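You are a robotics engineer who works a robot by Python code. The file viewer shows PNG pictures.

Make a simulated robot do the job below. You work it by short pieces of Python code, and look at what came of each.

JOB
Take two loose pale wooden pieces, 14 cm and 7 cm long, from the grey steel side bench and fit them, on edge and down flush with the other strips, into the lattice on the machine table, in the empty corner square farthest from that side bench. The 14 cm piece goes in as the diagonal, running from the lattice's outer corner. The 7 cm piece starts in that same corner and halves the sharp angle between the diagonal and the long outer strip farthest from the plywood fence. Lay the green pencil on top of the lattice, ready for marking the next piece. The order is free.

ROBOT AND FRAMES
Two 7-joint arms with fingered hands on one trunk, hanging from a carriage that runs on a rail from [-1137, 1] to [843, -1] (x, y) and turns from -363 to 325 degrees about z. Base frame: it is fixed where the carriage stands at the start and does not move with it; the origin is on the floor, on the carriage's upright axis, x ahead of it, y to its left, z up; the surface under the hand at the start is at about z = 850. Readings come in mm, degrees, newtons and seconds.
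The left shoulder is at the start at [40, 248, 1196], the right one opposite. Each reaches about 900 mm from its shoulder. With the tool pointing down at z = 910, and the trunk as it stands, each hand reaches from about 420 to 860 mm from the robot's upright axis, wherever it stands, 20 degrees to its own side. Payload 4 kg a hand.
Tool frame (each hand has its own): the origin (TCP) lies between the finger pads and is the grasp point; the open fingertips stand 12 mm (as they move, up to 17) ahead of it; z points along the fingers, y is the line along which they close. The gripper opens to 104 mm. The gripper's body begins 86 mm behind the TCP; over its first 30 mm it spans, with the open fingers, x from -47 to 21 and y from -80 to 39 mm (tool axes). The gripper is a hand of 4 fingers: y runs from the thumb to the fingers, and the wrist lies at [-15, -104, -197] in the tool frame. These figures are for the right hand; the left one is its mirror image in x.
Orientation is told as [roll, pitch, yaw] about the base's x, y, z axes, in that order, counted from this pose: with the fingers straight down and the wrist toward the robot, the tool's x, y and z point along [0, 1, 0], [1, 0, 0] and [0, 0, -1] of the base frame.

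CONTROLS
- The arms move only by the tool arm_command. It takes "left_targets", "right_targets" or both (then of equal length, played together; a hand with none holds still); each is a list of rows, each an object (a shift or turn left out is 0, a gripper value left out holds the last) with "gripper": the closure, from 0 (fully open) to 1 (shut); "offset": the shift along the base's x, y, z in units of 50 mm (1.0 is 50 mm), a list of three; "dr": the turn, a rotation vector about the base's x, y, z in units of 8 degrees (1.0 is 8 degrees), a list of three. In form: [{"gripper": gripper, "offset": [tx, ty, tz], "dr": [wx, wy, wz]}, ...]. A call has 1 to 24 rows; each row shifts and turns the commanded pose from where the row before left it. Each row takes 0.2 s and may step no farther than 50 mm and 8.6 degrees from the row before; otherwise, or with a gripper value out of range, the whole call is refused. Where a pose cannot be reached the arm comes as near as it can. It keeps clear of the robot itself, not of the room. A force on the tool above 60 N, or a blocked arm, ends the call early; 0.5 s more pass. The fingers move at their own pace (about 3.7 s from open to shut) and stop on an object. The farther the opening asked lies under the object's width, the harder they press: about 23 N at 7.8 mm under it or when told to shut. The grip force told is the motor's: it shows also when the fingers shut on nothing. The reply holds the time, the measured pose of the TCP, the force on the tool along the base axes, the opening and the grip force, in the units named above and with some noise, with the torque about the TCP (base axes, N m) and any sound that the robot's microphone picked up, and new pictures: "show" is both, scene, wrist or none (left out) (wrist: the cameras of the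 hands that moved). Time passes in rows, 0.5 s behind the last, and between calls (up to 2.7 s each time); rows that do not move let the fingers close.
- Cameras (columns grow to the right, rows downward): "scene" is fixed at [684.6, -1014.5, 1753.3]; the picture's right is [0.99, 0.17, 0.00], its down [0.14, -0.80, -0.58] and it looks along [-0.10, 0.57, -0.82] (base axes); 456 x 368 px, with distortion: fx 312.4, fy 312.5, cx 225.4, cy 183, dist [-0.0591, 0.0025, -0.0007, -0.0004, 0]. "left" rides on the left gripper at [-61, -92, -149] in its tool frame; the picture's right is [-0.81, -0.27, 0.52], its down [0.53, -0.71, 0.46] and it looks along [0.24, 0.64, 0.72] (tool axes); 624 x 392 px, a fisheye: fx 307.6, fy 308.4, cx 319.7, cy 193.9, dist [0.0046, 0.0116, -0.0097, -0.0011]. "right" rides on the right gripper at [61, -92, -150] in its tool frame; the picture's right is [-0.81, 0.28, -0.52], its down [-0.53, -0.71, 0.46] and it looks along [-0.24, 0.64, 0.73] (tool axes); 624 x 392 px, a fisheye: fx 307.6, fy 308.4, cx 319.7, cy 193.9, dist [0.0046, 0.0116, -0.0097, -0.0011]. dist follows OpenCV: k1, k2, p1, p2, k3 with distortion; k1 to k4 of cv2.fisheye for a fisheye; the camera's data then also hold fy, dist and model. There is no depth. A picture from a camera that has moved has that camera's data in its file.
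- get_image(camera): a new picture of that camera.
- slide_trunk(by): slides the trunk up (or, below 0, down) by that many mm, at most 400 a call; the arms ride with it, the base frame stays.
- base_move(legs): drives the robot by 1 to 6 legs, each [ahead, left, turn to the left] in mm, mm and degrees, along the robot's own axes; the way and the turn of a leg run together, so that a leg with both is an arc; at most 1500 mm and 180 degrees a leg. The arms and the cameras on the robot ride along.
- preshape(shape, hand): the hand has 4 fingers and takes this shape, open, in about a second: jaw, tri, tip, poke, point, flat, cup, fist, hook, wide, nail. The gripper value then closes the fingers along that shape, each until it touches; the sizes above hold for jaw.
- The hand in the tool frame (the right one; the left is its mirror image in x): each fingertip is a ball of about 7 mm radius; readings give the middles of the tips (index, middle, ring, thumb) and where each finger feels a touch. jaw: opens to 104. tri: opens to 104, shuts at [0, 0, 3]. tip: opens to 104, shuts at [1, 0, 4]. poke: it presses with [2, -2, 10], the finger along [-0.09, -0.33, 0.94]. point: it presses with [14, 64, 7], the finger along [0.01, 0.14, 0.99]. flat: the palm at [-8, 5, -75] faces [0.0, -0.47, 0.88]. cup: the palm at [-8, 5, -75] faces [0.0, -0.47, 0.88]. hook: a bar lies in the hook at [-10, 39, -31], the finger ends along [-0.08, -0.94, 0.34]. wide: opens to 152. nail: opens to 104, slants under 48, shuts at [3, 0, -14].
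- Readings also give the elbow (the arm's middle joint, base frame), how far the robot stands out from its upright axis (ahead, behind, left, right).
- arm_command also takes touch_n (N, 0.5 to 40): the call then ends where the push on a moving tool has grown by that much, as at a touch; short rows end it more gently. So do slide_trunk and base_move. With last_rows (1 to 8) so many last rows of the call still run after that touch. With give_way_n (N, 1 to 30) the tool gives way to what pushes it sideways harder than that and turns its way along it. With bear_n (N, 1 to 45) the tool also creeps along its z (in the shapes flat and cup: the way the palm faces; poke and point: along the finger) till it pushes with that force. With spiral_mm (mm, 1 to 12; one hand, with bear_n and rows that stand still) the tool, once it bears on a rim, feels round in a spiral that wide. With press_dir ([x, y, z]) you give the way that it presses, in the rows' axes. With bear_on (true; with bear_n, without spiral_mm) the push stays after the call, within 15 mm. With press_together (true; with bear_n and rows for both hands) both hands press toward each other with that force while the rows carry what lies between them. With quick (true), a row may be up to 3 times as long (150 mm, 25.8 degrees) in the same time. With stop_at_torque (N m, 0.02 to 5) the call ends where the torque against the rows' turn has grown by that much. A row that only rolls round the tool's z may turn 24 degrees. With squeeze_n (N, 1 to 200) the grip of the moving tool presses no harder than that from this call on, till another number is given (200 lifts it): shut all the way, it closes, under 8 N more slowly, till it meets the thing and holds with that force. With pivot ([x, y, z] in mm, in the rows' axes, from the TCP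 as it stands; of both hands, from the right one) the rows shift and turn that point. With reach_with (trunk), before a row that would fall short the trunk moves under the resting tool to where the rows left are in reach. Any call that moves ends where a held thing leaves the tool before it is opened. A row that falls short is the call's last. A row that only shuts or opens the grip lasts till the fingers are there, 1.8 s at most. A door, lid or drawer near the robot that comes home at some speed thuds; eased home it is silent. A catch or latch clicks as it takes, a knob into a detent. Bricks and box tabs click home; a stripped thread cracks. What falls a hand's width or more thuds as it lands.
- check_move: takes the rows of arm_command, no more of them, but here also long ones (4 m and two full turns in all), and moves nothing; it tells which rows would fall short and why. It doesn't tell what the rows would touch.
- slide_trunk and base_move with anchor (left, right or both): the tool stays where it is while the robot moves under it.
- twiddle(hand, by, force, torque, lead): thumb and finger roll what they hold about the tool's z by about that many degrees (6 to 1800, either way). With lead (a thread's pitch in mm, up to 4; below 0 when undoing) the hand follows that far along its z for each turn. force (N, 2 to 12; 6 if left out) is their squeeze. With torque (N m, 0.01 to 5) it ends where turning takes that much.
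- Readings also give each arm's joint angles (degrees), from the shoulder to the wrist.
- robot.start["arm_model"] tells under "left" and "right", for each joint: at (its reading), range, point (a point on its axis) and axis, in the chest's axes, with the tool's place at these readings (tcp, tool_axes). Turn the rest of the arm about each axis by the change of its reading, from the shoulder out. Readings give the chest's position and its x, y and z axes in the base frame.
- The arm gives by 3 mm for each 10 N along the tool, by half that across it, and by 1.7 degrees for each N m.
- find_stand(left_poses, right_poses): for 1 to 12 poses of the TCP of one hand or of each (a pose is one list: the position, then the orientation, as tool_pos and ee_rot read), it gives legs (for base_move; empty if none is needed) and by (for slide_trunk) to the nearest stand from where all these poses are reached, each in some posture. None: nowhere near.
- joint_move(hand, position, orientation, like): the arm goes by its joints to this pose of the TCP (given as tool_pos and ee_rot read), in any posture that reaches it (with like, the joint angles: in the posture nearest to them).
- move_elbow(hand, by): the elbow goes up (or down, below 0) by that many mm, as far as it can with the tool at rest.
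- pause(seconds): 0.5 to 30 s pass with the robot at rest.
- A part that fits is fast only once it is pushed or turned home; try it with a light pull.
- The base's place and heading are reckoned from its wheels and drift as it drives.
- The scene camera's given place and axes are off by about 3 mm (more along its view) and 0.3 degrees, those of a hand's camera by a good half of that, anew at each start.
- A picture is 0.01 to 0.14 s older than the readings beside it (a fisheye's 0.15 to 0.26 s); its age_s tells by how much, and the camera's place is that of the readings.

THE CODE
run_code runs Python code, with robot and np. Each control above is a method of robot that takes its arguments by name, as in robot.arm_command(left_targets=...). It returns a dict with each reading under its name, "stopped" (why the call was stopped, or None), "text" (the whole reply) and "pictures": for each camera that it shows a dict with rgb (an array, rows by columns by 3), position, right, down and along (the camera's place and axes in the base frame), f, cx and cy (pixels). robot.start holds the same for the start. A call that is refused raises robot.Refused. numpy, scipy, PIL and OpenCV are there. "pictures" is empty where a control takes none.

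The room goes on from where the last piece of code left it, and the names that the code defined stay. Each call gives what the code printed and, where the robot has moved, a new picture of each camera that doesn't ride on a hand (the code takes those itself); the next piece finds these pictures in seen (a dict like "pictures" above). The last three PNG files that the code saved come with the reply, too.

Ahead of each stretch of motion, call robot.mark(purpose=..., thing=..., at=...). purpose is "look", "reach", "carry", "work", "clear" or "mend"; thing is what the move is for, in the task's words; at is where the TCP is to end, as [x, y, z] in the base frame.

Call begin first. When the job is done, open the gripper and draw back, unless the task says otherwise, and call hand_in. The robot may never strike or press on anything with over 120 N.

Request:
begin()

```text
The code runs in /workdir/runs/start0.
time_s: 0.0
left_tool_pos: [520.2, 17.1, 1122.0]
left_ee_rot: [0.0, -0.1, 0.1]
left_contact_force: [0.1, 0.3, 0.3]
left_torque: [0.03, -0.02, -0.01]
left_width: 103.6
left_grasp_force: 0.0
left_shape: jaw
left_fingertips: [[-6.4, 57.1, 2.3], [11.4, 59.8, 4.6], [28.2, 60.4, 0.2], [-0.5, -59.8, 2.5]]
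left_joint angles: [70.9, 14.5, -50.2, 107.1, 38.3, -115.2, 60.1]
left_elbow: [350.8, 305.1, 1110.9]
right_tool_pos: [442.8, -466.1, 1090.9]
right_ee_rot: [0.0, 0.0, 0.0]
right_contact_force: [0.4, -0.3, -0.2]
right_torque: [0.0, 0.02, -0.03]
right_width: 103.8
right_grasp_force: 0.1
right_shape: jaw
right_fingertips: [[6.7, 57.9, 2.9], [-10.9, 57.9, 3.9], [-28.3, 59.5, 0.1], [-0.2, -58.9, 2.1]]
right_joint angles: [25.7, 121.6, -27.7, 120.4, 103.9, -41.9, 19.2]
right_elbow: [-1.3, -532.6, 1350.8]
trunk travel left (down, up): [-318.0, 445.0]
robot x, y, heading: [-0.3, -1.4, 0.0]
stands out: [597.0, 94.0, 377.0, 607.0]
chest position: [-0.5, 0.6, 1195.9]
chest axes: [[1.0, 0.0, 0.0], [0.0, 1.0, 0.0], [0.0, 0.0, 1.0]]
at 0 s; pictures: scene
```

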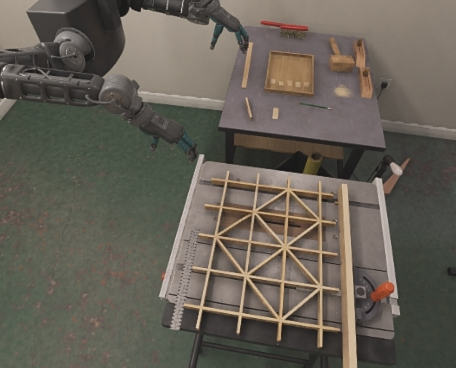

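```python
from PIL import Image
import cv2, json
print(robot.start.keys())
def save(p,name,scale=1,crop=None):
    im=Image.fromarray(p['rgb'])
    if crop: im=im.crop(crop)
    im=im.resize((int(im.width*scale),int(im.height*scale)),Image.BICUBIC)
    im.save(name)
P0={}
for c in ['scene','left','right']:
    r=robot.get_image(camera=c)
    P0[c]=r['pictures'][c]
    print({k:v for k,v in P0[c].items() if k!='rgb'})
save(P0['scene'],'s.png',3);save(P0['left'],'l.png',2);save(P0['right'],'r.png',2)
print(robot.start['arm_model'])
```

```text
dict_keys(['stopped', 'text', 'time_s', 'left_tool_pos', 'left_ee_rot', 'left_contact_force', 'left_torque', 'left_width', 'left_grasp_force', 'left_shape', 'left_fingertips', 'left_joint angles', 'left_elbow', 'right_tool_pos', 'right_ee_rot', 'right_contact_force', 'right_torque', 'right_width', 'right_grasp_force', 'right_shape', 'right_fingertips', 'right_joint angles', 'right_elbow', 'trunk travel left (down, up)', 'robot x, y, heading', 'stands out', 'chest position', 'chest axes', 'pictures', 'arm_model'])
{'position': array([  684.6, -1014.5,  1753.3]), 'right': array([0.9856, 0.1689, 0.    ]), 'down': array([ 0.1377, -0.8034, -0.5793]), 'along': array([-0.0979,  0.571 , -0.8151]), 'f': 312.4, 'cx': 225.4, 'cy': 183.0, 'fy': 312.5, 'dist': array([-0.0591,  0.0025, -0.0007, -0.0004,  0.    ]), 'model': 'radial', 'age_s': 0.12}
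{'position': array([ 428.6,  -45.2, 1272.7]), 'right': array([-0.2741, -0.8111, -0.5166]), 'down': array([-0.7137,  0.5316, -0.4561]), 'along': array([ 0.6446,  0.2437, -0.7246]), 'f': 307.6, 'cx': 319.7, 'cy': 193.9, 'fy': 308.4, 'dist': array([ 0.0046,  0.0116, -0.0097, -0.0011]), 'model': 'fisheye', 'age_s': 0.215}
{'position': array([ 351.9, -405.2, 1239.2]), 'right': array([ 0.2754, -0.8101,  0.5176]), 'down': array([-0.7133, -0.5332, -0.4549]), 'along': array([ 0.6445, -0.2439, -0.7247]), 'f': 307.6, 'cx': 319.7, 'cy': 193.9, 'fy': 308.4, 'dist': array([ 0.0046,  0.0116, -0.0097, -0.0011]), 'model': 'fisheye', 'age_s': 0.212}
{'left': {'at': [70.91, 14.46, -50.22, 107.09, 38.33, -115.17, 60.11], 'range': [[-66.0, 170.0], [-23.0, 147.0], [-147.0, 147.0], [2.0, 144.0], [-164.0, 164.0], [-115.0, 115.0], [-172.0, 172.0]], 'point': [[40.0, 176.5, 0.0], [40.0, 248.3, 0.0], [129.1, 272.6, -30.8], [348.9, 306.4, -86.1], [391.1, 218.8, -21.7], [416.1, 31.2, 124.3], [449.2, 31.2, 80.4]], 'axis': [[0.0, -1.0, 0.0], [0.327, 0.0, 0.945], [-0.9151, -0.2498, 0.3167], [-0.1003, -0.6196, -0.7785], [-0.1045, 0.7847, -0.611], [-0.6923, -0.4985, -0.5218], [-0.6018, -0.0002, 0.7986]], 'slides': [False, False, False, False, False, False, False], 'tcp': [520.5, 16.2, -72.9], 'tool_axes': [[-0.0002, 1.0, 0.0], [1.0, 0.0002, 0.0], [0.0, 0.0, -1.0]]}, 'right': {'at': [25.73, 121.57, -27.74, 120.35, 103.86, -41.91, 19.21], 'range': [[-66.0, 170.0], [-23.0, 147.0], [-147.0, 147.0], [2.0, 144.0], [-164.0, 164.0], [-115.0, 115.0], [-172.0, 172.0]], 'point': [[40.0, -176.5, 0.0], [40.0, -248.3, 0.0], [17.9, -331.2, 45.9], [-4.0, -532.2, 153.9], [112.1, -533.8, 142.6], [339.5, -481.2, 91.3], [372.6, -481.2, 47.3]], 'axis': [[0.0, -1.0, 0.0], [-0.9008, 0.0, -0.4342], [-0.2273, -0.852, 0.4717], [0.0919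, 0.4634, 0.8814], [0.9515, 0.2202, -0.215], [0.2632, -0.9444, 0.1972], [0.6014, 0.0007, -0.7989]], 'slides': [False, False, False, False, False, False, False], 'tcp': [443.9, -466.0, -106.0], 'tool_axes': [[-0.0003, 1.0, 0.0007], [1.0, 0.0003, -0.0005], [-0.0005, 0.0007, -1.0]]}}
at 0 s; pictures: s.png, l.png, r.png
```

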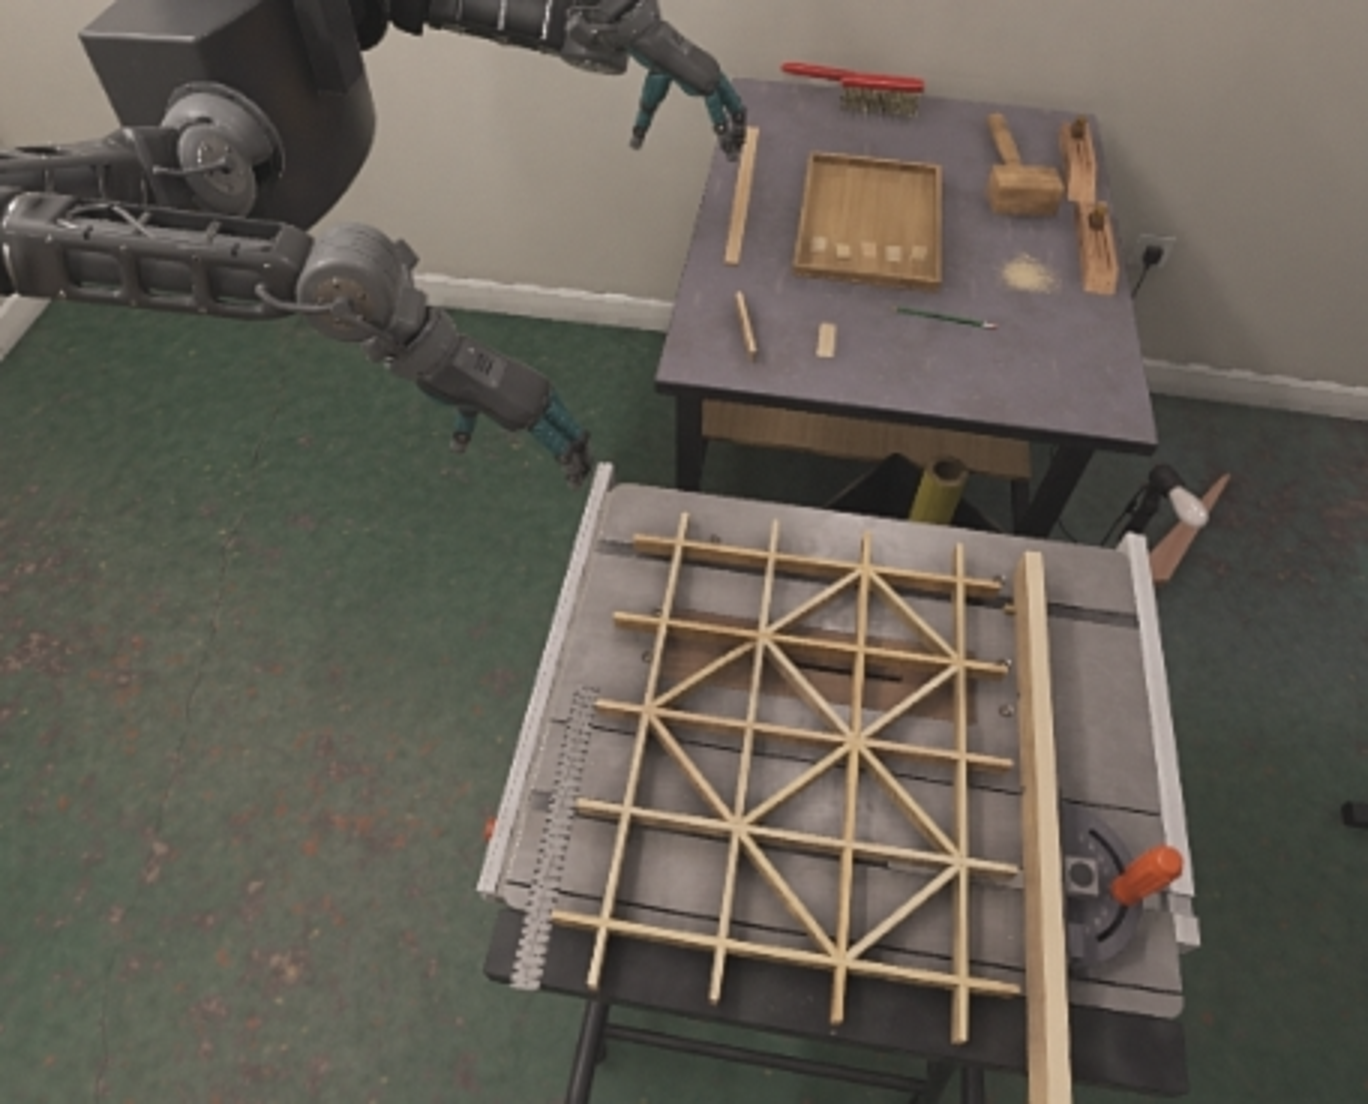

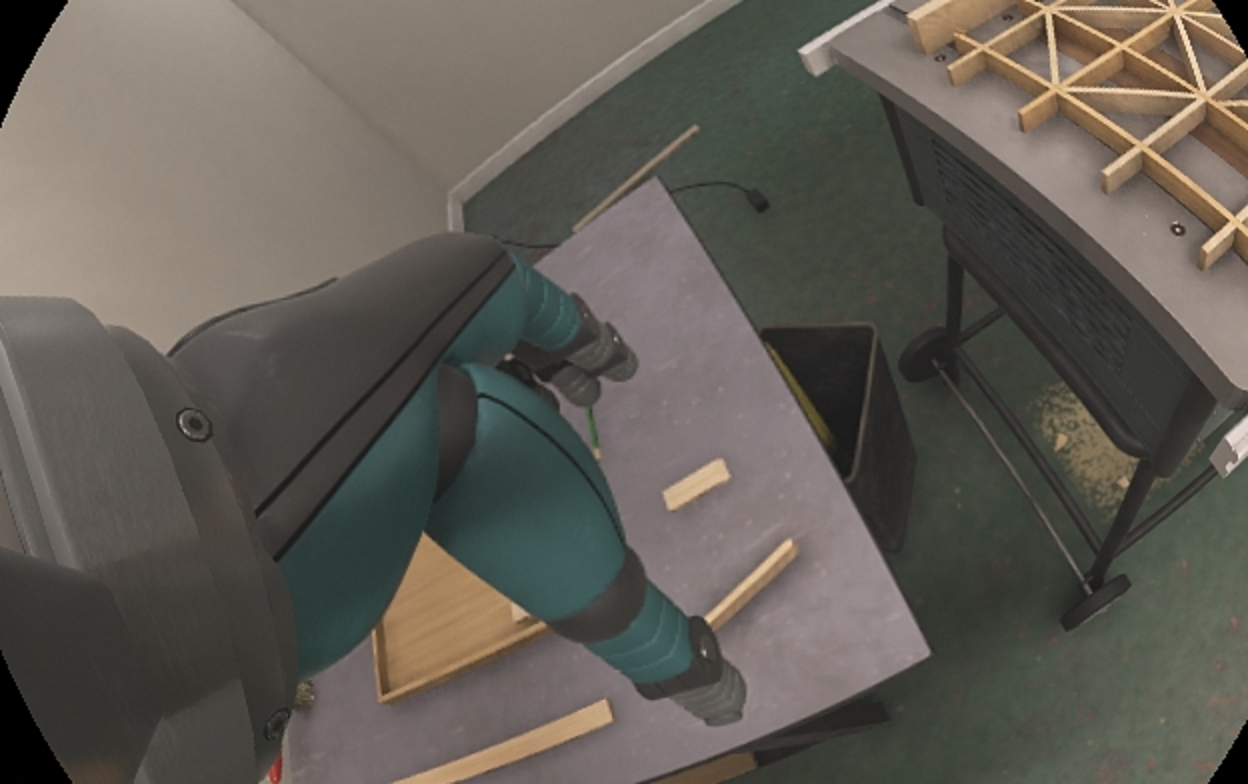

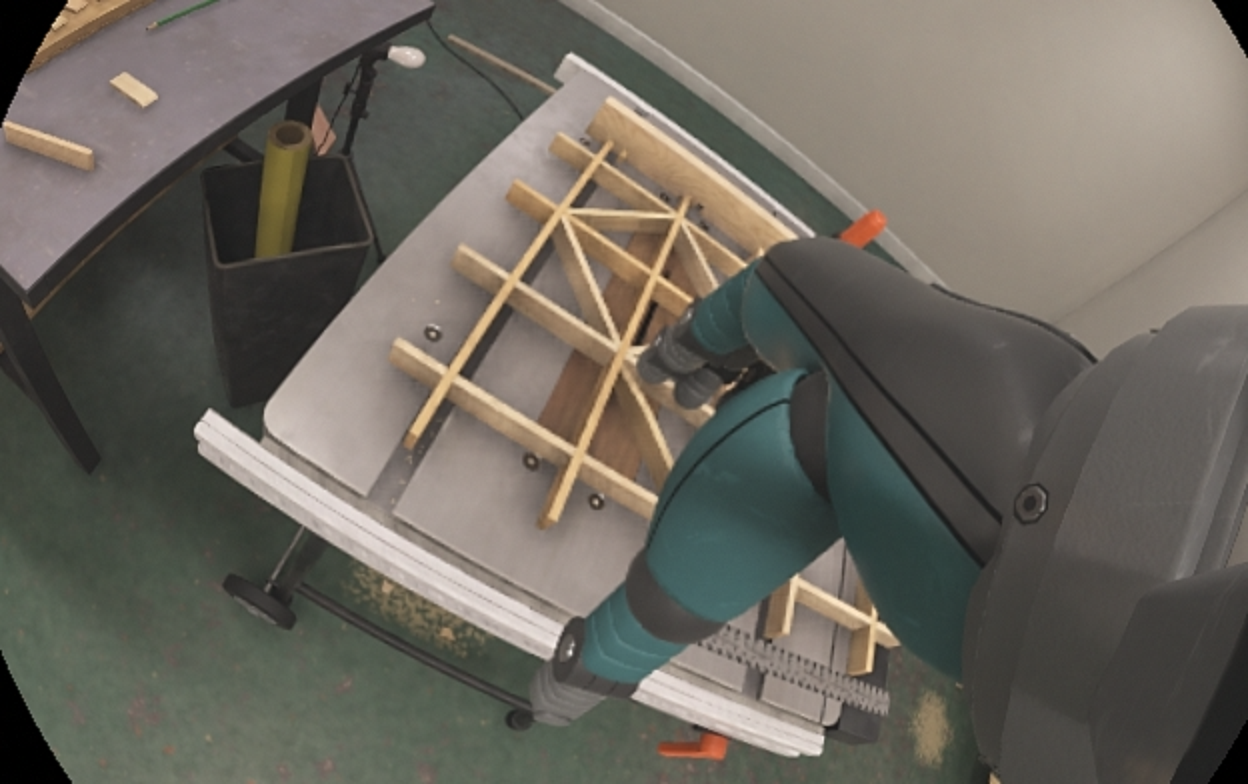

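```python
from scipy.spatial.transform import Rotation as Rot
from scipy.optimize import least_squares
def K(p): return np.array([[p['f'],0,p['cx']],[0,p['fy'],p['cy']],[0,0,1.]])
def Rc(p): return np.array([p['right'],p['down'],p['along']],float)
def ray(p,uv):
    uv=np.array(uv,float).reshape(-1,1,2)
    if p['model']=='fisheye': n=cv2.fisheye.undistortPoints(uv,K(p),np.array(p['dist'],float))
    else: n=cv2.undistortPoints(uv,K(p),np.array(p['dist'],float))
    n=n.reshape(-1,2); d=np.c_[n,np.ones(len(n))]@Rc(p)
    d/=np.linalg.norm(d,axis=1)[:,None]
    return d if len(d)>1 else d[0]
def proj(p,X):
    X=np.array(X,float).reshape(-1,3); c=(X-p['position'])@Rc(p).T
    if p['model']=='fisheye':
        r=np.hypot(c[:,0],c[:,1]); th=np.arctan2(r,c[:,2]); k=p['dist']
        td=th*(1+k[0]*th**2+k[1]*th**4+k[2]*th**6+k[3]*th**8)
        uv=np.c_[p['f']*td*c[:,0]/r+p['cx'],p['fy']*td*c[:,1]/r+p['cy']]
    else:
        uv=cv2.projectPoints(c,np.zeros(3),np.zeros(3),K(p),np.array(p['dist'],float))[0].reshape(-1,2)
    return uv if len(uv)>1 else uv[0]
def onz(p,uv,z):
    d=ray(p,uv); o=np.array(p['position'],float)
    if d.ndim==1: return o+d*(z-o[2])/d[2]
    return o+d*((z-o[2])/d[:,2])[:,None]
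def tri(obs):
    A=np.zeros((3,3));b=np.zeros(3)
    for p,uv in obs:
        d=ray(p,uv);M=np.eye(3)-np.outer(d,d);A+=M;b+=M@p['position']
    X=np.linalg.solve(A,b)
    return X,[np.round(proj(p,X)-uv,1).tolist() for p,uv in obs]
def grab(c,n=6):
    ps=[robot.get_image(camera=c)['pictures'][c] for i in range(n)]
    p=dict(ps[-1]); p['rgb']=np.mean([q['rgb'].astype(float) for q in ps],0).round().astype(np.uint8)
    for k in ['position','right','down','along']: p[k]=np.mean([q[k] for q in ps],0)
    return p
from PIL import ImageDraw
def zoom(p,box,s,name,pts=None,lines=None,grid=10):
    x0,y0,x1,y1=box
    im=Image.fromarray(p['rgb']).crop(box).resize(((x1-x0)*s,(y1-y0)*s),Image.BICUBIC)
    d=ImageDraw.Draw(im)
    f=lambda u,v:((u-x0+.5)*s,(v-y0+.5)*s)
    if grid:
        for u in range(-(-x0//grid)*grid,x1,grid):
            a=f(u,0)[0]; d.line([(a,0),(a,8)],fill='yellow'); d.text((a+2,8),str(u),fill='yellow')
        for v in range(-(-y0//grid)*grid,y1,grid):
            a=f(0,v)[1]; d.line([(0,a),(8,a)],fill='yellow'); d.text((10,a-5),str(v),fill='yellow')
    if pts is not None:
        for u,v in np.array(pts).reshape(-1,2):
            a,b=f(u,v); d.ellipse([a-2,b-2,a+2,b+2],outline='red')
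    if lines is not None:
        for L in lines:
            A,B=np.array(L[0],float),np.array(L[1],float)
            uv=proj(p,[A+(B-A)*t for t in np.linspace(0,1,12)])
            d.line([f(*q) for q in uv],fill=L[2] if len(L)>2 else 'red')
    im.save(name)
np.set_printoptions(precision=2,suppress=True,linewidth=150)
S0=grab('scene',10);L0=grab('left',8);R0=grab('right',8)
zoom(S0,(170,240,290,340),10,'a.png');zoom(S0,(230,80,350,130),10,'b.png');zoom(L0,(280,190,420,330),8,'c.png')
```

```text
at 0 s; pictures: a.png, b.png, c.png
```

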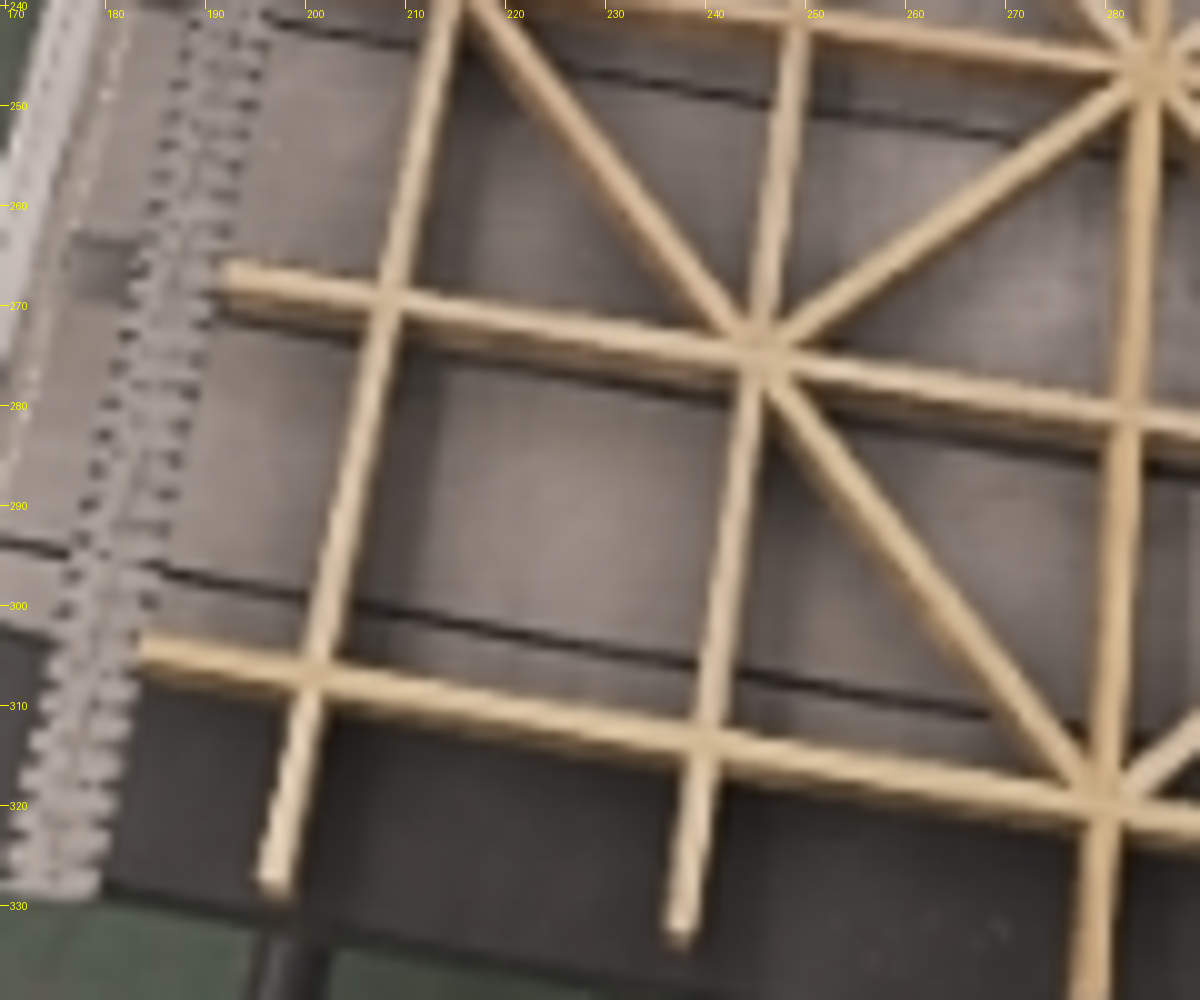

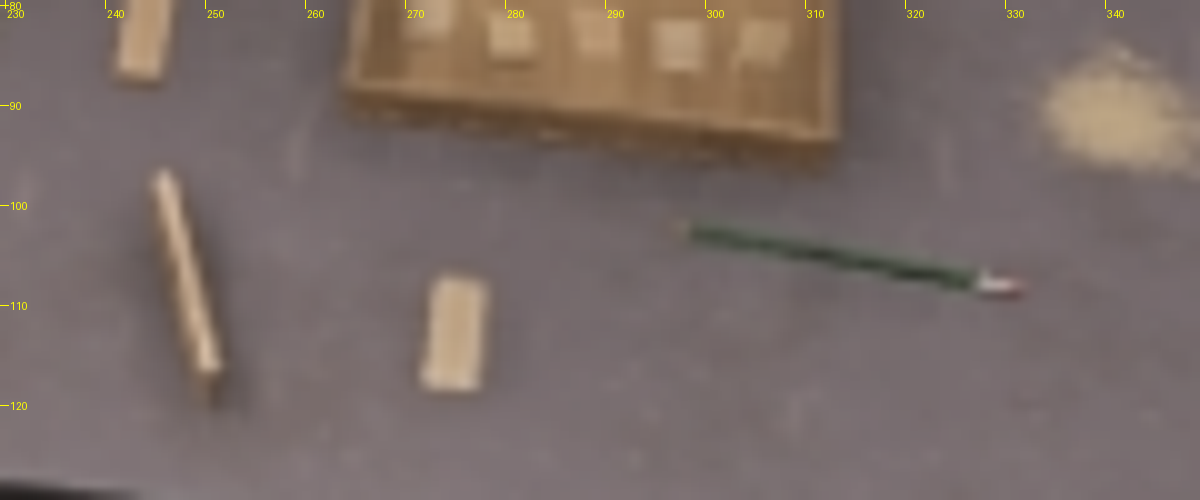

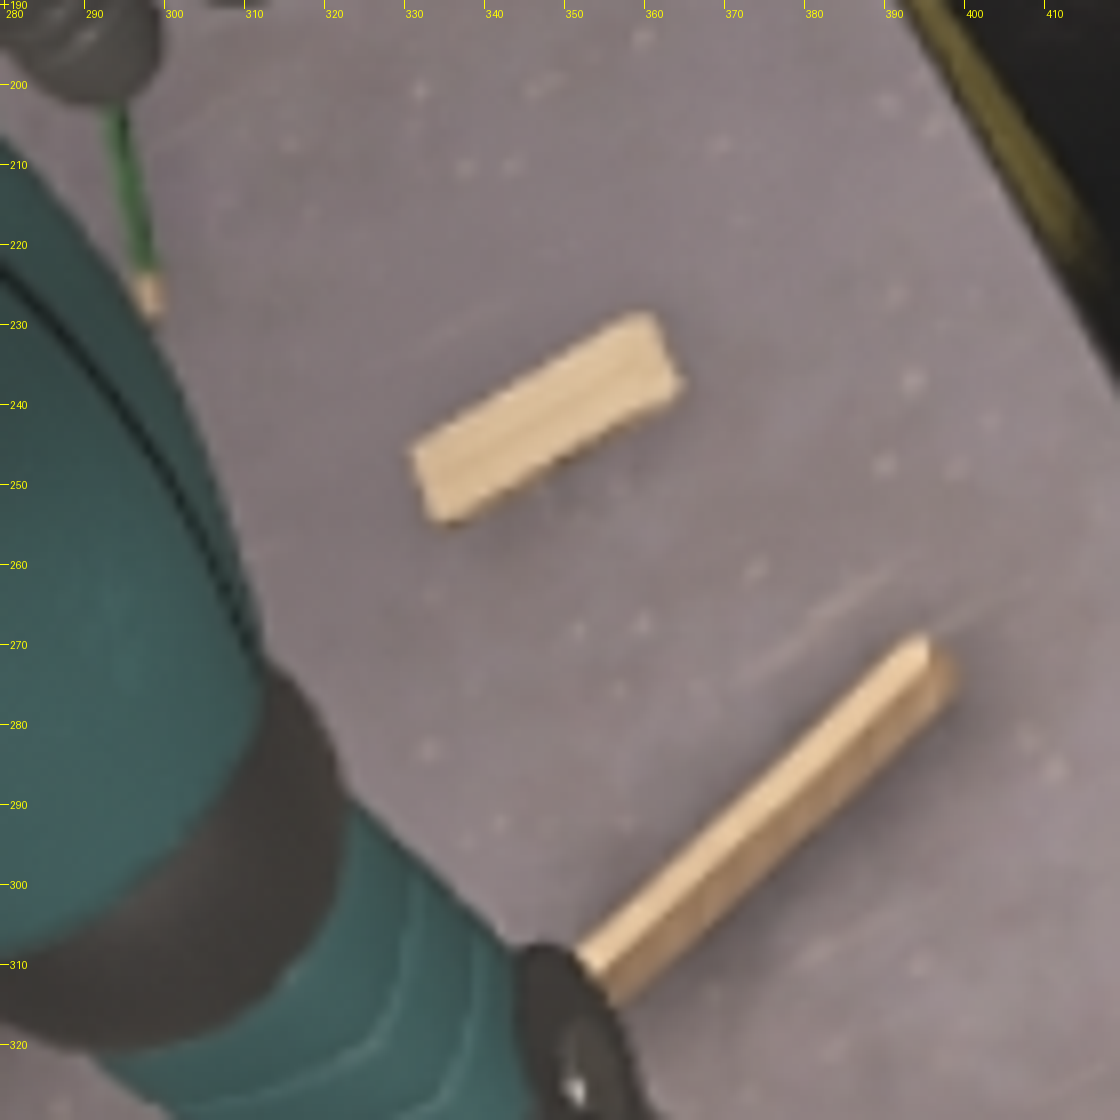

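```python
zoom(R0,(0,0,120,100),10,'a.png');zoom(R0,(180,40,460,350),4,'b.png',grid=20);zoom(S0,(170,160,360,360),6,'c.png')
```

```text
at 0 s; pictures: a.png, b.png, c.png
```

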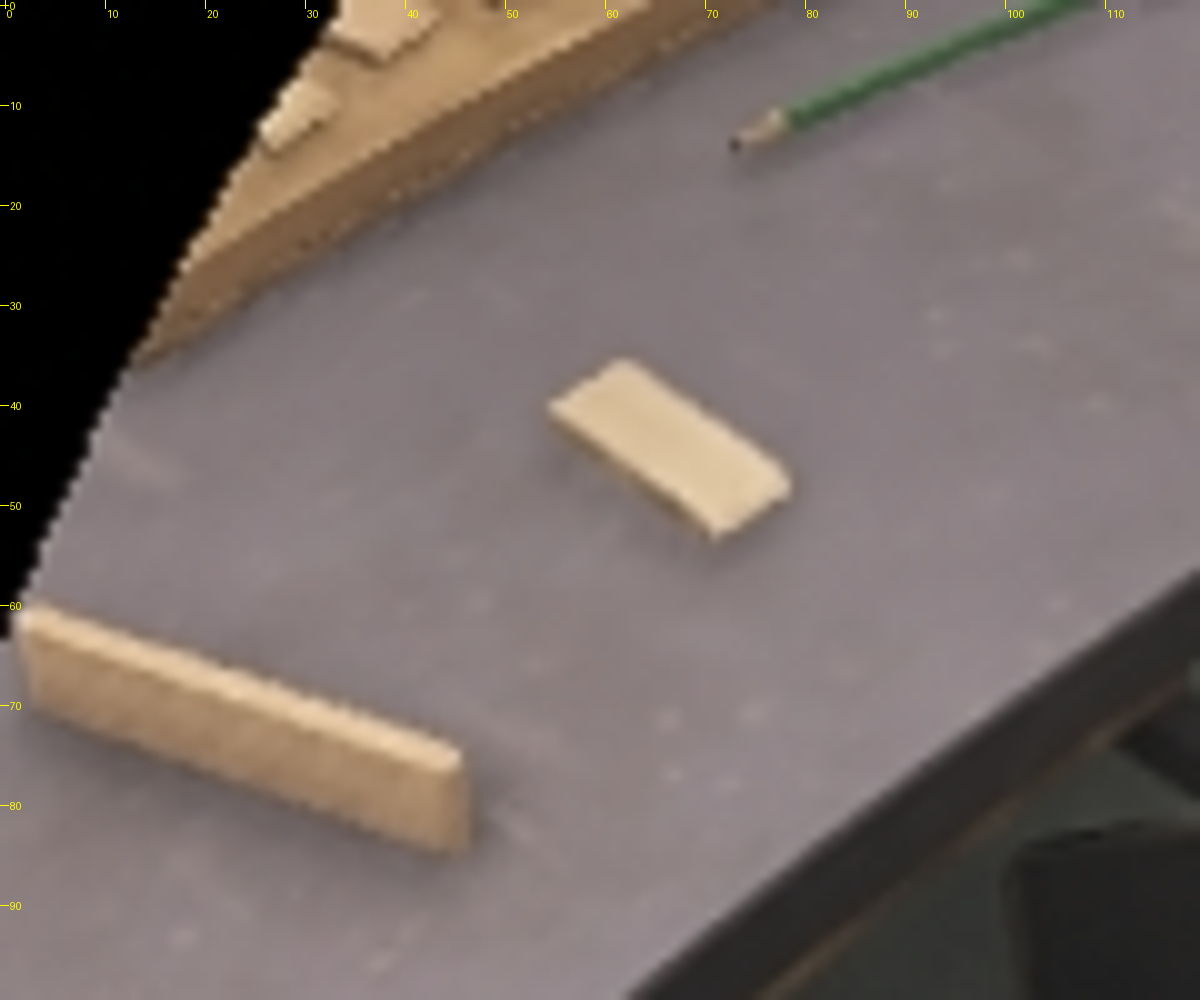

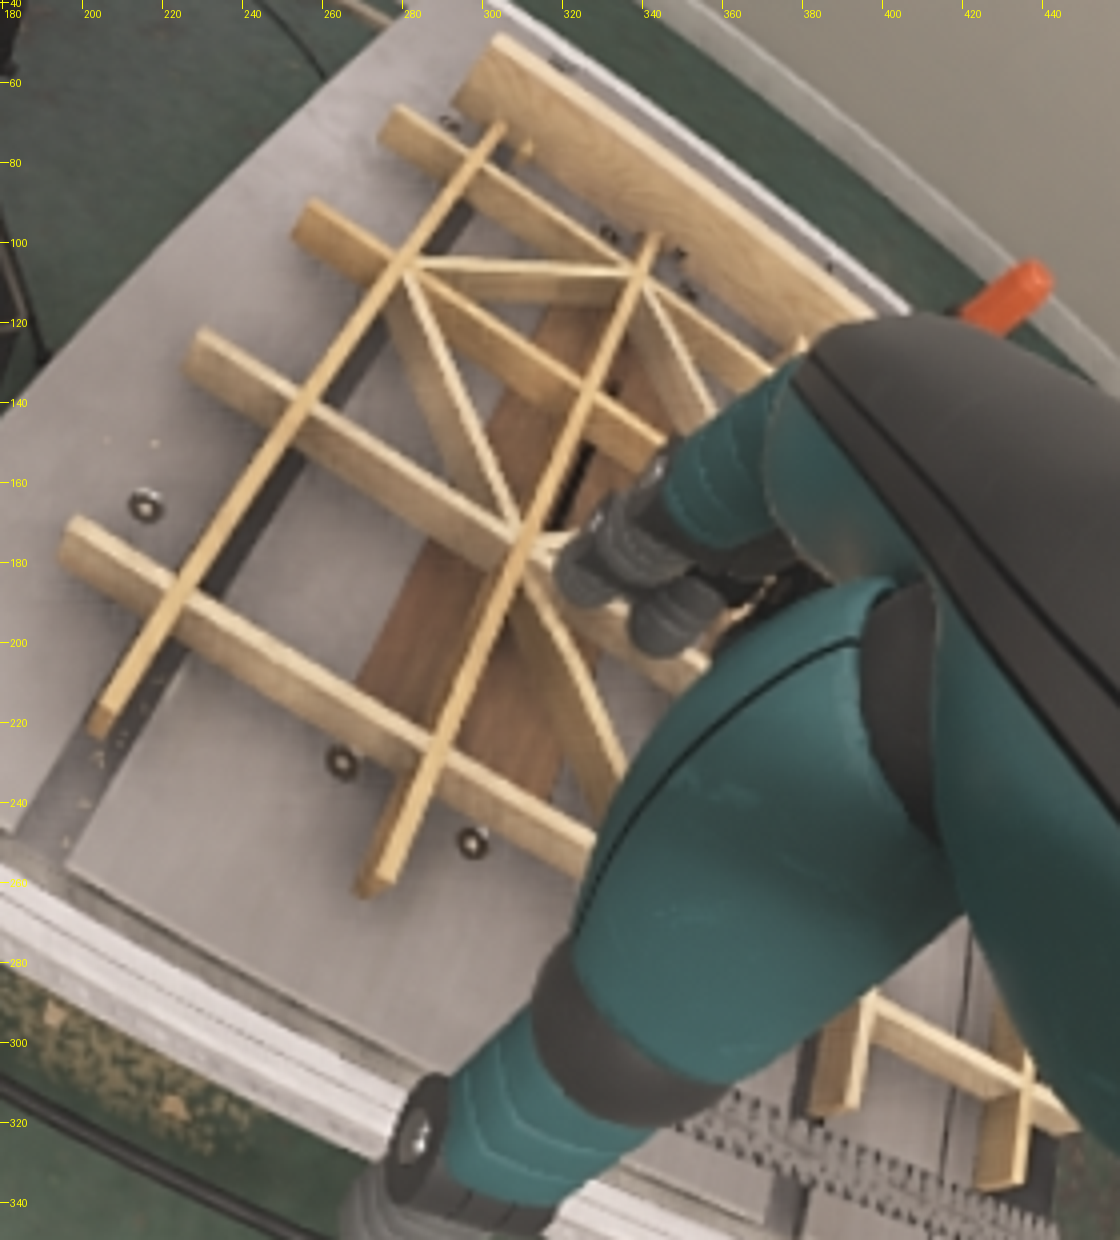

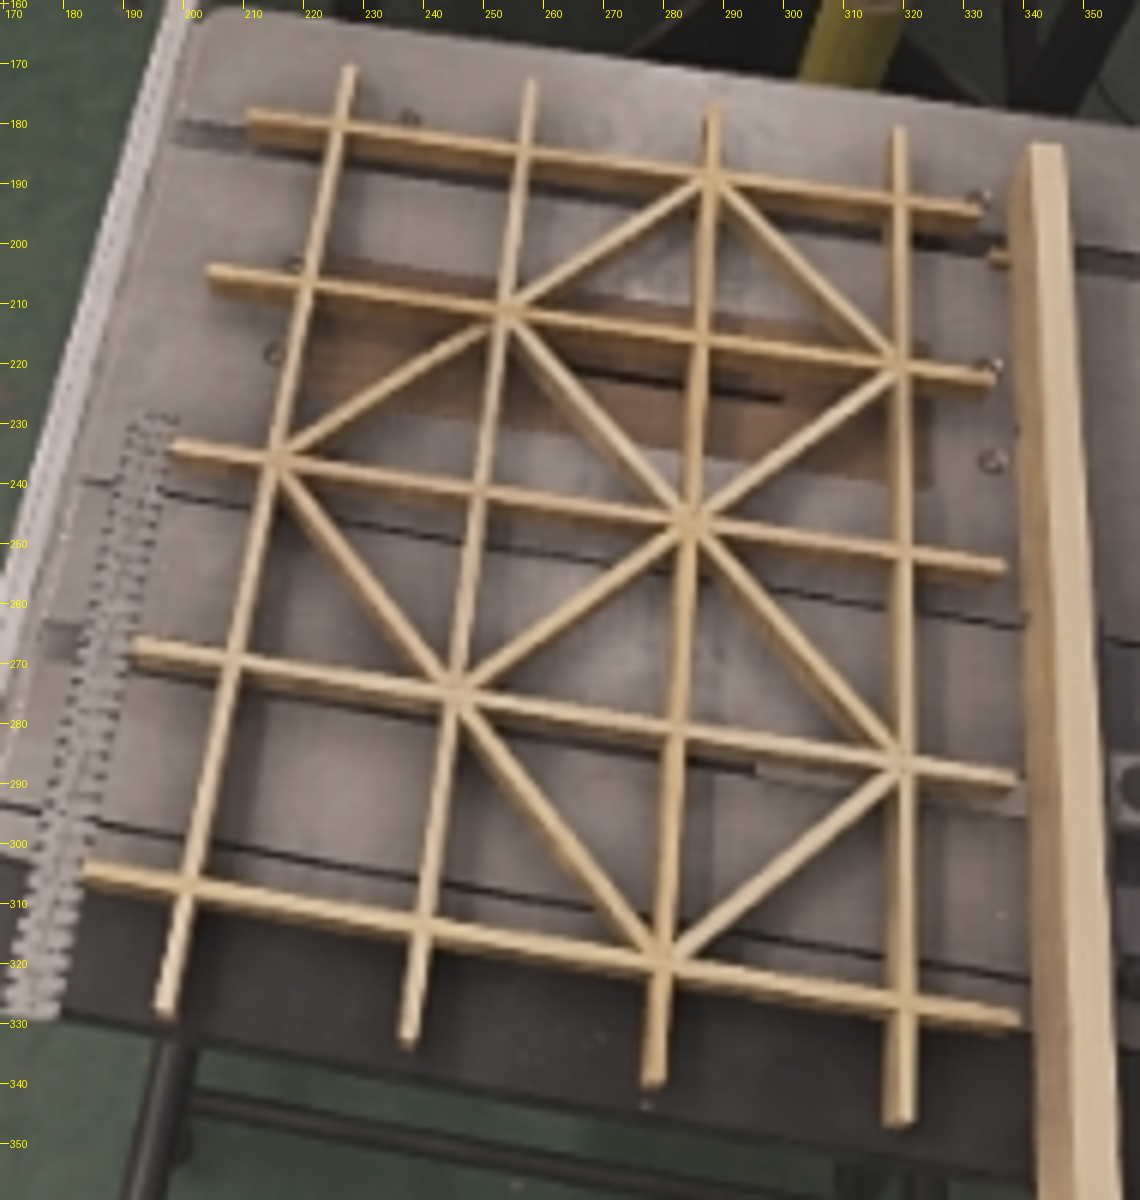

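```python
sn={(0,0):(188,885),(1,0):(424,925),(2,0):(661,963),(3,0):(904,1001),(0,1):(233,660),(1,1):(457,695),(2,1):(678,728),(3,1):(903,762),(0,2):(275,459),(1,2):(481,490),(2,2):(692,522),(3,2):(903,551),(0,3):(309,284),(1,3):(506,312),(2,3):(702,339),(3,3):(902,366),(0,4):(339,127),(1,4):(524,153),(2,4):(711,177),(3,4):(900,201)}
sn={k:np.array(v)/6+[169.5,159.5] for k,v in sn.items()}
rn={(0,4):(184,586),(1,4):(306,397),(2,4):(402,260),(3,4):(476,160),(0,3):(436,752),(1,3):(524,540),(2,3):(590,388),(3,3):(640,272),(0,1):(866,997),(0,0):(1027,1086)}
rn={k:np.array(v)/4+[179.5,39.5] for k,v in rn.items()}
for k in rn: print(k,*tri([(S0,sn[k]),(R0,rn[k])]))
def node(q,i,j):
    a=np.radians(q[3]);return np.array([q[0]+q[4]*i*np.cos(a)-q[5]*j*np.sin(a),q[1]+q[4]*i*np.sin(a)+q[5]*j*np.cos(a),q[2]])
def res(q): return np.concatenate([proj(S0,node(q,*k))-v for k,v in sn.items()]+[proj(R0,node(q,*k))-v for k,v in rn.items()])
f=least_squares(res,[580,-800,875,0,105,105]);print(f.x,np.std(f.fun));Q=f.x
print('long near top',*tri([(S0,(250.5,116.6)),(L0,(395.3,268.9)),(R0,(45.7,75.8))]))
print('long near bot',*tri([(S0,(250.3,119.5)),(L0,(399,273)),(R0,(46.5,84))]))
print('long far top',*tri([(S0,(245.6,96.4)),(R0,(1.3,60.8))]))
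print('short c',*tri([(S0,(275,112.7)),(L0,(347.5,241.3)),(R0,(66.6,44.2))]))
print('pencil g',*tri([(S0,(298.7,102.7)),(L0,(297.7,223.3)),(R0,(78.2,11.5))]))
zoom(L0,(400,0,624,200),5,'a.png');zoom(R0,(370,270,460,360),12,'b.png')
```

```text
(0, 4) [ 581.92 -395.91  887.05] [[0.4, -0.4], [0.2, 1.3]]
(1, 4) [ 687.93 -394.4   885.06] [[0.3, -0.5], [0.2, 1.2]]
(2, 4) [ 793.36 -393.24  884.67] [[0.2, -0.4], [0.1, 0.8]]
(3, 4) [ 898.83 -392.15  884.02] [[0.1, -0.2], [0.0, 0.3]]
(0, 3) [ 582.62 -500.15  883.23] [[0.2, -0.2], [0.1, 0.6]]
(1, 3) [ 690.18 -499.08  884.01] [[0.4, -0.4], [0.2, 1.1]]
(2, 3) [ 794.72 -498.4   884.44] [[0.3, -0.4], [0.1, 0.9]]
(3, 3) [ 900.21 -497.34  884.57] [[0.3, -0.4], [0.1, 0.7]]
(0, 1) [ 585.11 -711.26  881.79] [[0.8, -0.4], [0.3, 1.4]]
(0, 0) [ 585.49 -818.    882.47] [[0.6, -0.2], [0.2, 0.8]]
[ 585.81 -817.47  883.92    0.26  105.36  105.97] 0.5113175322617064
long near top [620.42  38.01 790.59] [[0.5, -0.0], [1.5, 1.3], [-0.1, -0.8]]
long near bot [619.72  39.13 769.69] [[0.3, 0.3], [1.1, 0.8], [-0.5, -1.2]]
long far top [578.93 164.76 794.19] [[-0.0, 0.3], [-0.3, -0.6]]
short c [726.8  102.74 772.84] [[0.4, -0.0], [1.3, 1.1], [-0.0, -0.9]]
pencil g [832.71 194.38 772.12] [[0.3, -0.1], [1.1, 0.9], [0.1, -0.7]]
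at 0 s; pictures: a.png, b.png
```

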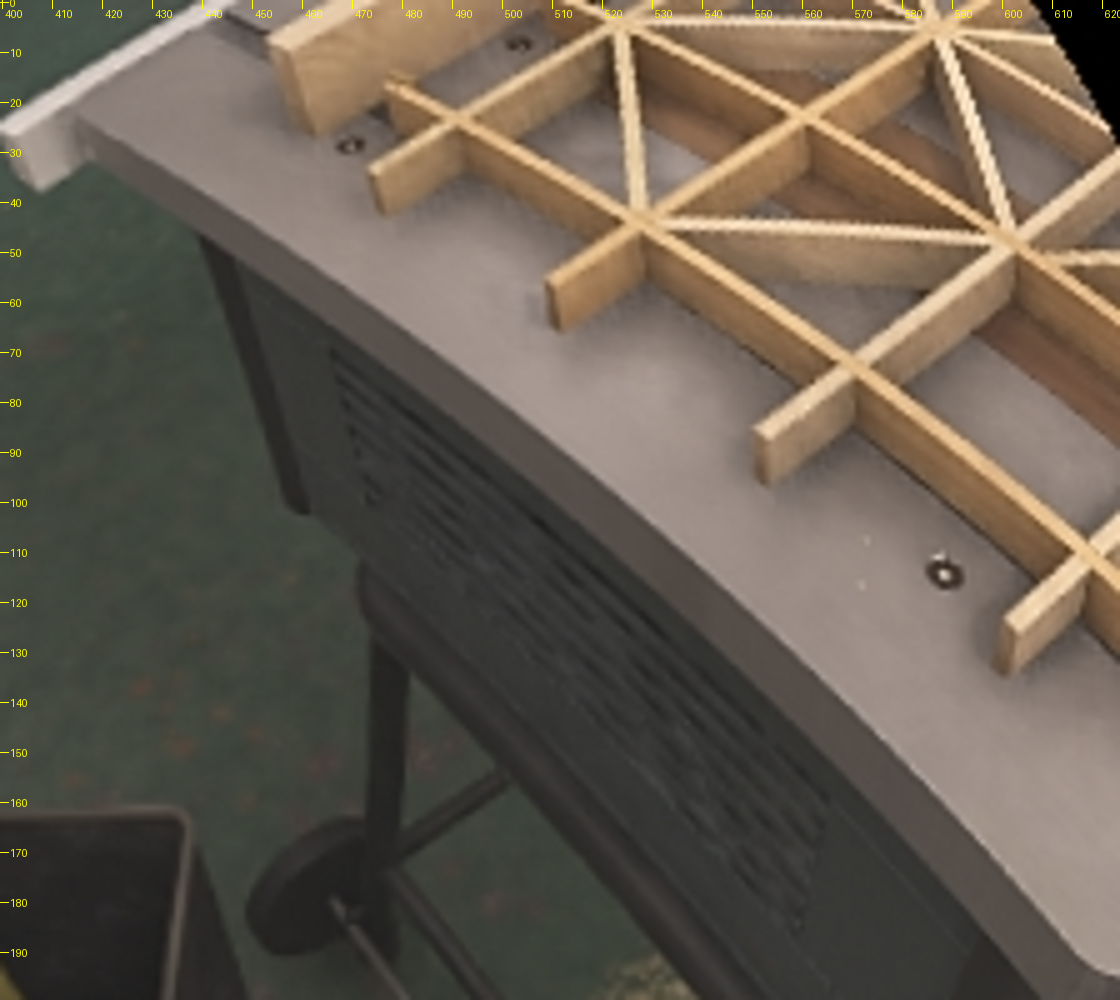

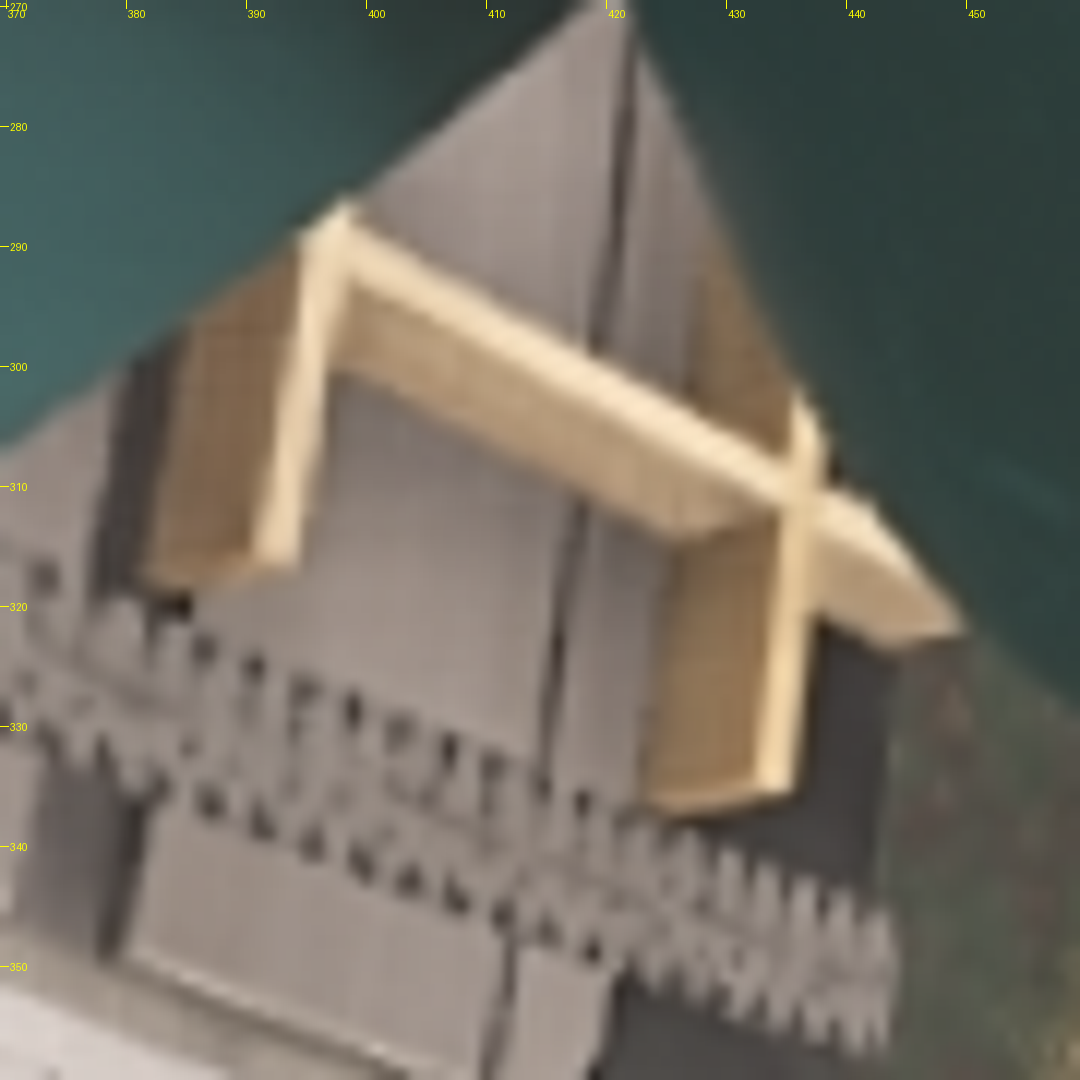

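```python
R0T=np.array([[0,1,0],[1,0,0],[0,0,-1.]]).T
def rpy2R(e): return Rot.from_euler('xyz',e,degrees=True).as_matrix()@R0T
def R2rpy(R): return Rot.from_matrix(R@R0T.T).as_euler('xyz',degrees=True)
AM=robot.start['arm_model']
def fk(h,q):
    m=AM[h];R=np.eye(3);t=np.zeros(3);pts=[]
    for i in range(7):
        p=np.array(m['point'][i]);a=np.array(m['axis'][i]);a=a/np.linalg.norm(a)
        pts.append(R@p+t)
        Ri=Rot.from_rotvec(a*np.radians(q[i]-m['at'][i])).as_matrix()
        t=t+R@(p-Ri@p);R=R@Ri
    return R@np.array(m['tcp'])+t,R@np.array(m['tool_axes']).T,np.array(pts)
def ik(h,pos,R,base=(0,0),cz=1196,q0=None):
    B=Rot.from_euler('z',base[1],degrees=True).as_matrix();c=np.array([base[0],0,cz])
    p=B.T@(np.array(pos)-c);Rr=B.T@R;rg=np.array(AM[h]['range']);mid=rg.mean(1);hw=(rg[:,1]-rg[:,0])/2
    q0=np.clip(AM[h]['at'] if q0 is None else q0,rg[:,0]+1,rg[:,1]-1)
    def r(q):
        P,RR,_=fk(h,q);return np.r_[P-p,200*Rot.from_matrix(RR@Rr.T).as_rotvec(),0.7*((q-mid)/hw)**3]
    f=least_squares(r,q0,bounds=(rg[:,0],rg[:,1]))
    pts=fk(h,f.x)[2]@B.T+c
    return f.x.round(0),round(float(np.linalg.norm(f.fun[:6])),1),pts[3].round(0),pts[5].round(0)
print('pencil',onz(S0,[(296,102.3),(298.7,102.7),(327,107.7),(331.8,108.5)],771))
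print('short',onz(L0,[(330.7,246),(360.3,228.3),(364.8,238),(333.6,254.5)],773), onz(R0,[(54.2,40.2),(62,35.2),(78.8,48.3),(71.2,53.5)],773))
print('bench',onz(S0,[(218.5,126),(385,147),(246,26),(366,38)],767))
print('tray',onz(S0,[(264,88),(313,93),(270,51),(313,55)],790))
for bx in [0,100,200,280]:
    print('bx',bx)
    for n,h,p,e in [('longpick','right',(600,101,786),(0,0,18)),('diag','right',(638,-765,875),(0,0,-45)),('shortpick','right',(727,85,770),(0,0,3)),('pencil','right',(900,185,770),(0,0,83)),('penlay','right',(790,-500,890),(0,0,0)),('hoR','right',(700,20,950),(0,-70,0)),('hoL','left',(700,60,960),(0,20,0))]:
        print(n,*ik(h,p,rpy2R(e),(bx,0)))
for b in [(200,-90),(200,-100),(200,-110),(280,-100),(280,-110)]:
    print(b,*ik('left',(612,-754,880),rpy2R((0,0,-22.5)),b))
print(robot.find_stand(right_poses=[[600,101,786,0,0,18],[638,-765,875,0,0,-45],[727,85,770,0,0,3],[900,185,765,0,0,83]])['text'])
print(robot.find_stand(left_poses=[[612,-754,880,0,0,-22.5],[612,-754,950,0,0,-22.5]])['text'])
```

```text
pencil [[818.56 195.08 771.  ]
 [831.41 194.49 771.  ]
 [964.87 182.94 771.  ]
 [987.29 181.41 771.  ]]
short [[740.77 140.48 773.  ]
 [740.7   70.41 773.  ]
 [716.81  70.11 773.  ]
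 [720.35 140.86 773.  ]] [[714.08 137.06 773.  ]
 [738.3  137.55 773.  ]
 [734.55  64.91 773.  ]
 [711.23  64.25 773.  ]]
bench [[ 483.17  -21.56  767.  ]
 [1210.19  -21.05  767.  ]
 [ 491.02  867.51  767.  ]
 [1218.07  870.53  767.  ]]
tray [[658.27 250.36 790.  ]
 [894.86 255.03 790.  ]
 [660.33 578.23 790.  ]
 [894.93 583.35 790.  ]]
bx 0
longpick [ 58.   4. -79.  68.  29. -60.  53.] 0.0 [ 320. -242. 1029.] [505.  54. 983.]
diag [ 71.  44. -44.  10.  49. -43.  11.] 13.2 [ 280. -460. 1135.] [ 540. -690. 1070.]
shortpick [ 67. -21. -85.  10.  44. -39.  47.] 17.2 [ 311. -104. 1086.] [604.  52. 967.]
pencil [-66. 147.  46.  96. 160.  -2. -76.] 428.9 [ 308. -407. 1292.] [ 531. -192. 1123.]
penlay [ 76.  26. -54.  10.  72. -44. -24.] 20.7 [ 337. -370. 1142.] [ 660. -502. 1084.]
hoR [ 35.   6. -56.  74. 101.  52. -77.] 0.0 [ 242. -255.  940.] [479.   5. 919.]
hoL [ 86.   6. -83.  42.  72. -78.  36.] 0.0 [ 365.  254. 1176.] [ 669.   75. 1181.]
bx 100
longpick [ 51.  11. -81.  90.  20. -72.  63.] 0.0 [ 396. -281.  997.] [505.  54. 983.]
diag [ 42.  72. -43.  56.  60. -50.  32.] 0.0 [ 239. -550. 1120.] [ 553. -702. 1072.]
shortpick [ 59.  -0. -80.  59.  25. -63.  66.] 0.0 [ 420. -216. 1033.] [623.  65. 967.]
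pencil [ 68. -19. -72.  10.  97. -33. -72.] 136.9 [ 420. -117. 1092.] [722.  25. 979.]
penlay [ 57.  52. -49.  60.  66. -54.   1.] 0.0 [ 334. -490. 1093.] [ 686. -515. 1087.]
hoR [-66. 147.  41. 123. 161.  67. -47.] 143.8 [ 408. -408. 1290.] [ 478. -148. 1062.]
hoL [ 90.  24. -92.  80.  76. -79.  58.] 0.0 [ 449.  351. 1193.] [ 669.   75. 1181.]
bx 200
longpick [ 42.  13. -81. 106.   9. -83.  67.] 0.0 [ 458. -294.  958.] [505.  54. 983.]
diag [ 23.  95. -50.  78.  73. -35.  46.] 0.0 [ 255. -574. 1211.] [ 553. -702. 1072.]
shortpick [ 51.   8. -81.  84.  16. -77.  75.] 0.0 [ 498. -264.  997.] [623.  65. 967.]
pencil [ 67. -21. -77.  10. 101. -41. -69.] 69.7 [ 513. -107. 1089.] [809.  47. 974.]
penlay [ 41.  72. -45.  88.  68. -50.  14.] 0.0 [ 336. -550. 1118.] [ 685. -515. 1087.]
hoR [-66. 147.  38. 135. 160.  79. -50.] 137.1 [ 508. -409. 1289.] [ 502. -145. 1055.]
hoL [ 94.  33. -96. 104.  75. -80.  74.] 0.0 [ 529.  398. 1210.] [ 669.   75. 1181.]
bx 280
longpick [  7.   6. -64. 115. -18. -87.  45.] 0.0 [ 374. -255.  875.] [505.  54. 983.]
diag [ 30. 108. -68.  89.  75. -24.  52.] 0.0 [ 293. -565. 1267.] [ 553. -702. 1072.]
shortpick [ 43.  11. -80.  98.   8. -86.  78.] 0.0 [ 546. -280.  963.] [623.  65. 967.]
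pencil [ 66. -23. -77.  10.  99. -48. -66.] 19.9 [ 587.  -96. 1087.] [876.  69. 970.]
penlay [ 22.  89. -38. 104.  71. -39.  23.] 0.0 [ 351. -573. 1184.] [ 685. -515. 1087.]
hoR [-66. 147.  36. 144. 157.  85. -51.] 142.8 [ 588. -410. 1288.] [ 527. -151. 1056.]
hoL [ 97.  37. -99. 120.  75. -81.  86.] 0.0 [ 597.  418. 1224.] [ 669.   75. 1181.]
(200, -90) [ 75.  17. -64.  23.  29. -74.  78.] 0.0 [ 517. -350. 1124.] [ 521. -700. 1077.]
(200, -100) [ 73.  44. -77.  52.  42. -81.  90.] 0.0 [ 596. -359. 1126.] [ 521. -700. 1077.]
(200, -110) [ 68.  64. -76.  67.  46. -82.  96.] 0.0 [ 625. -369. 1139.] [ 521. -700. 1077.]
(280, -100) [ 76.  38. -83.  55.  45. -86.  98.] 0.0 [ 647. -375. 1132.] [ 521. -700. 1077.]
(280, -110) [ 74.  58. -84.  70.  48. -87. 104.] 0.0 [ 677. -391. 1143.] [ 521. -700. 1077.]
legs: [[526.3, -0.7, 0.0]]
by: 0.0
legs: None
by: None
at 0 s; pictures: scene
```

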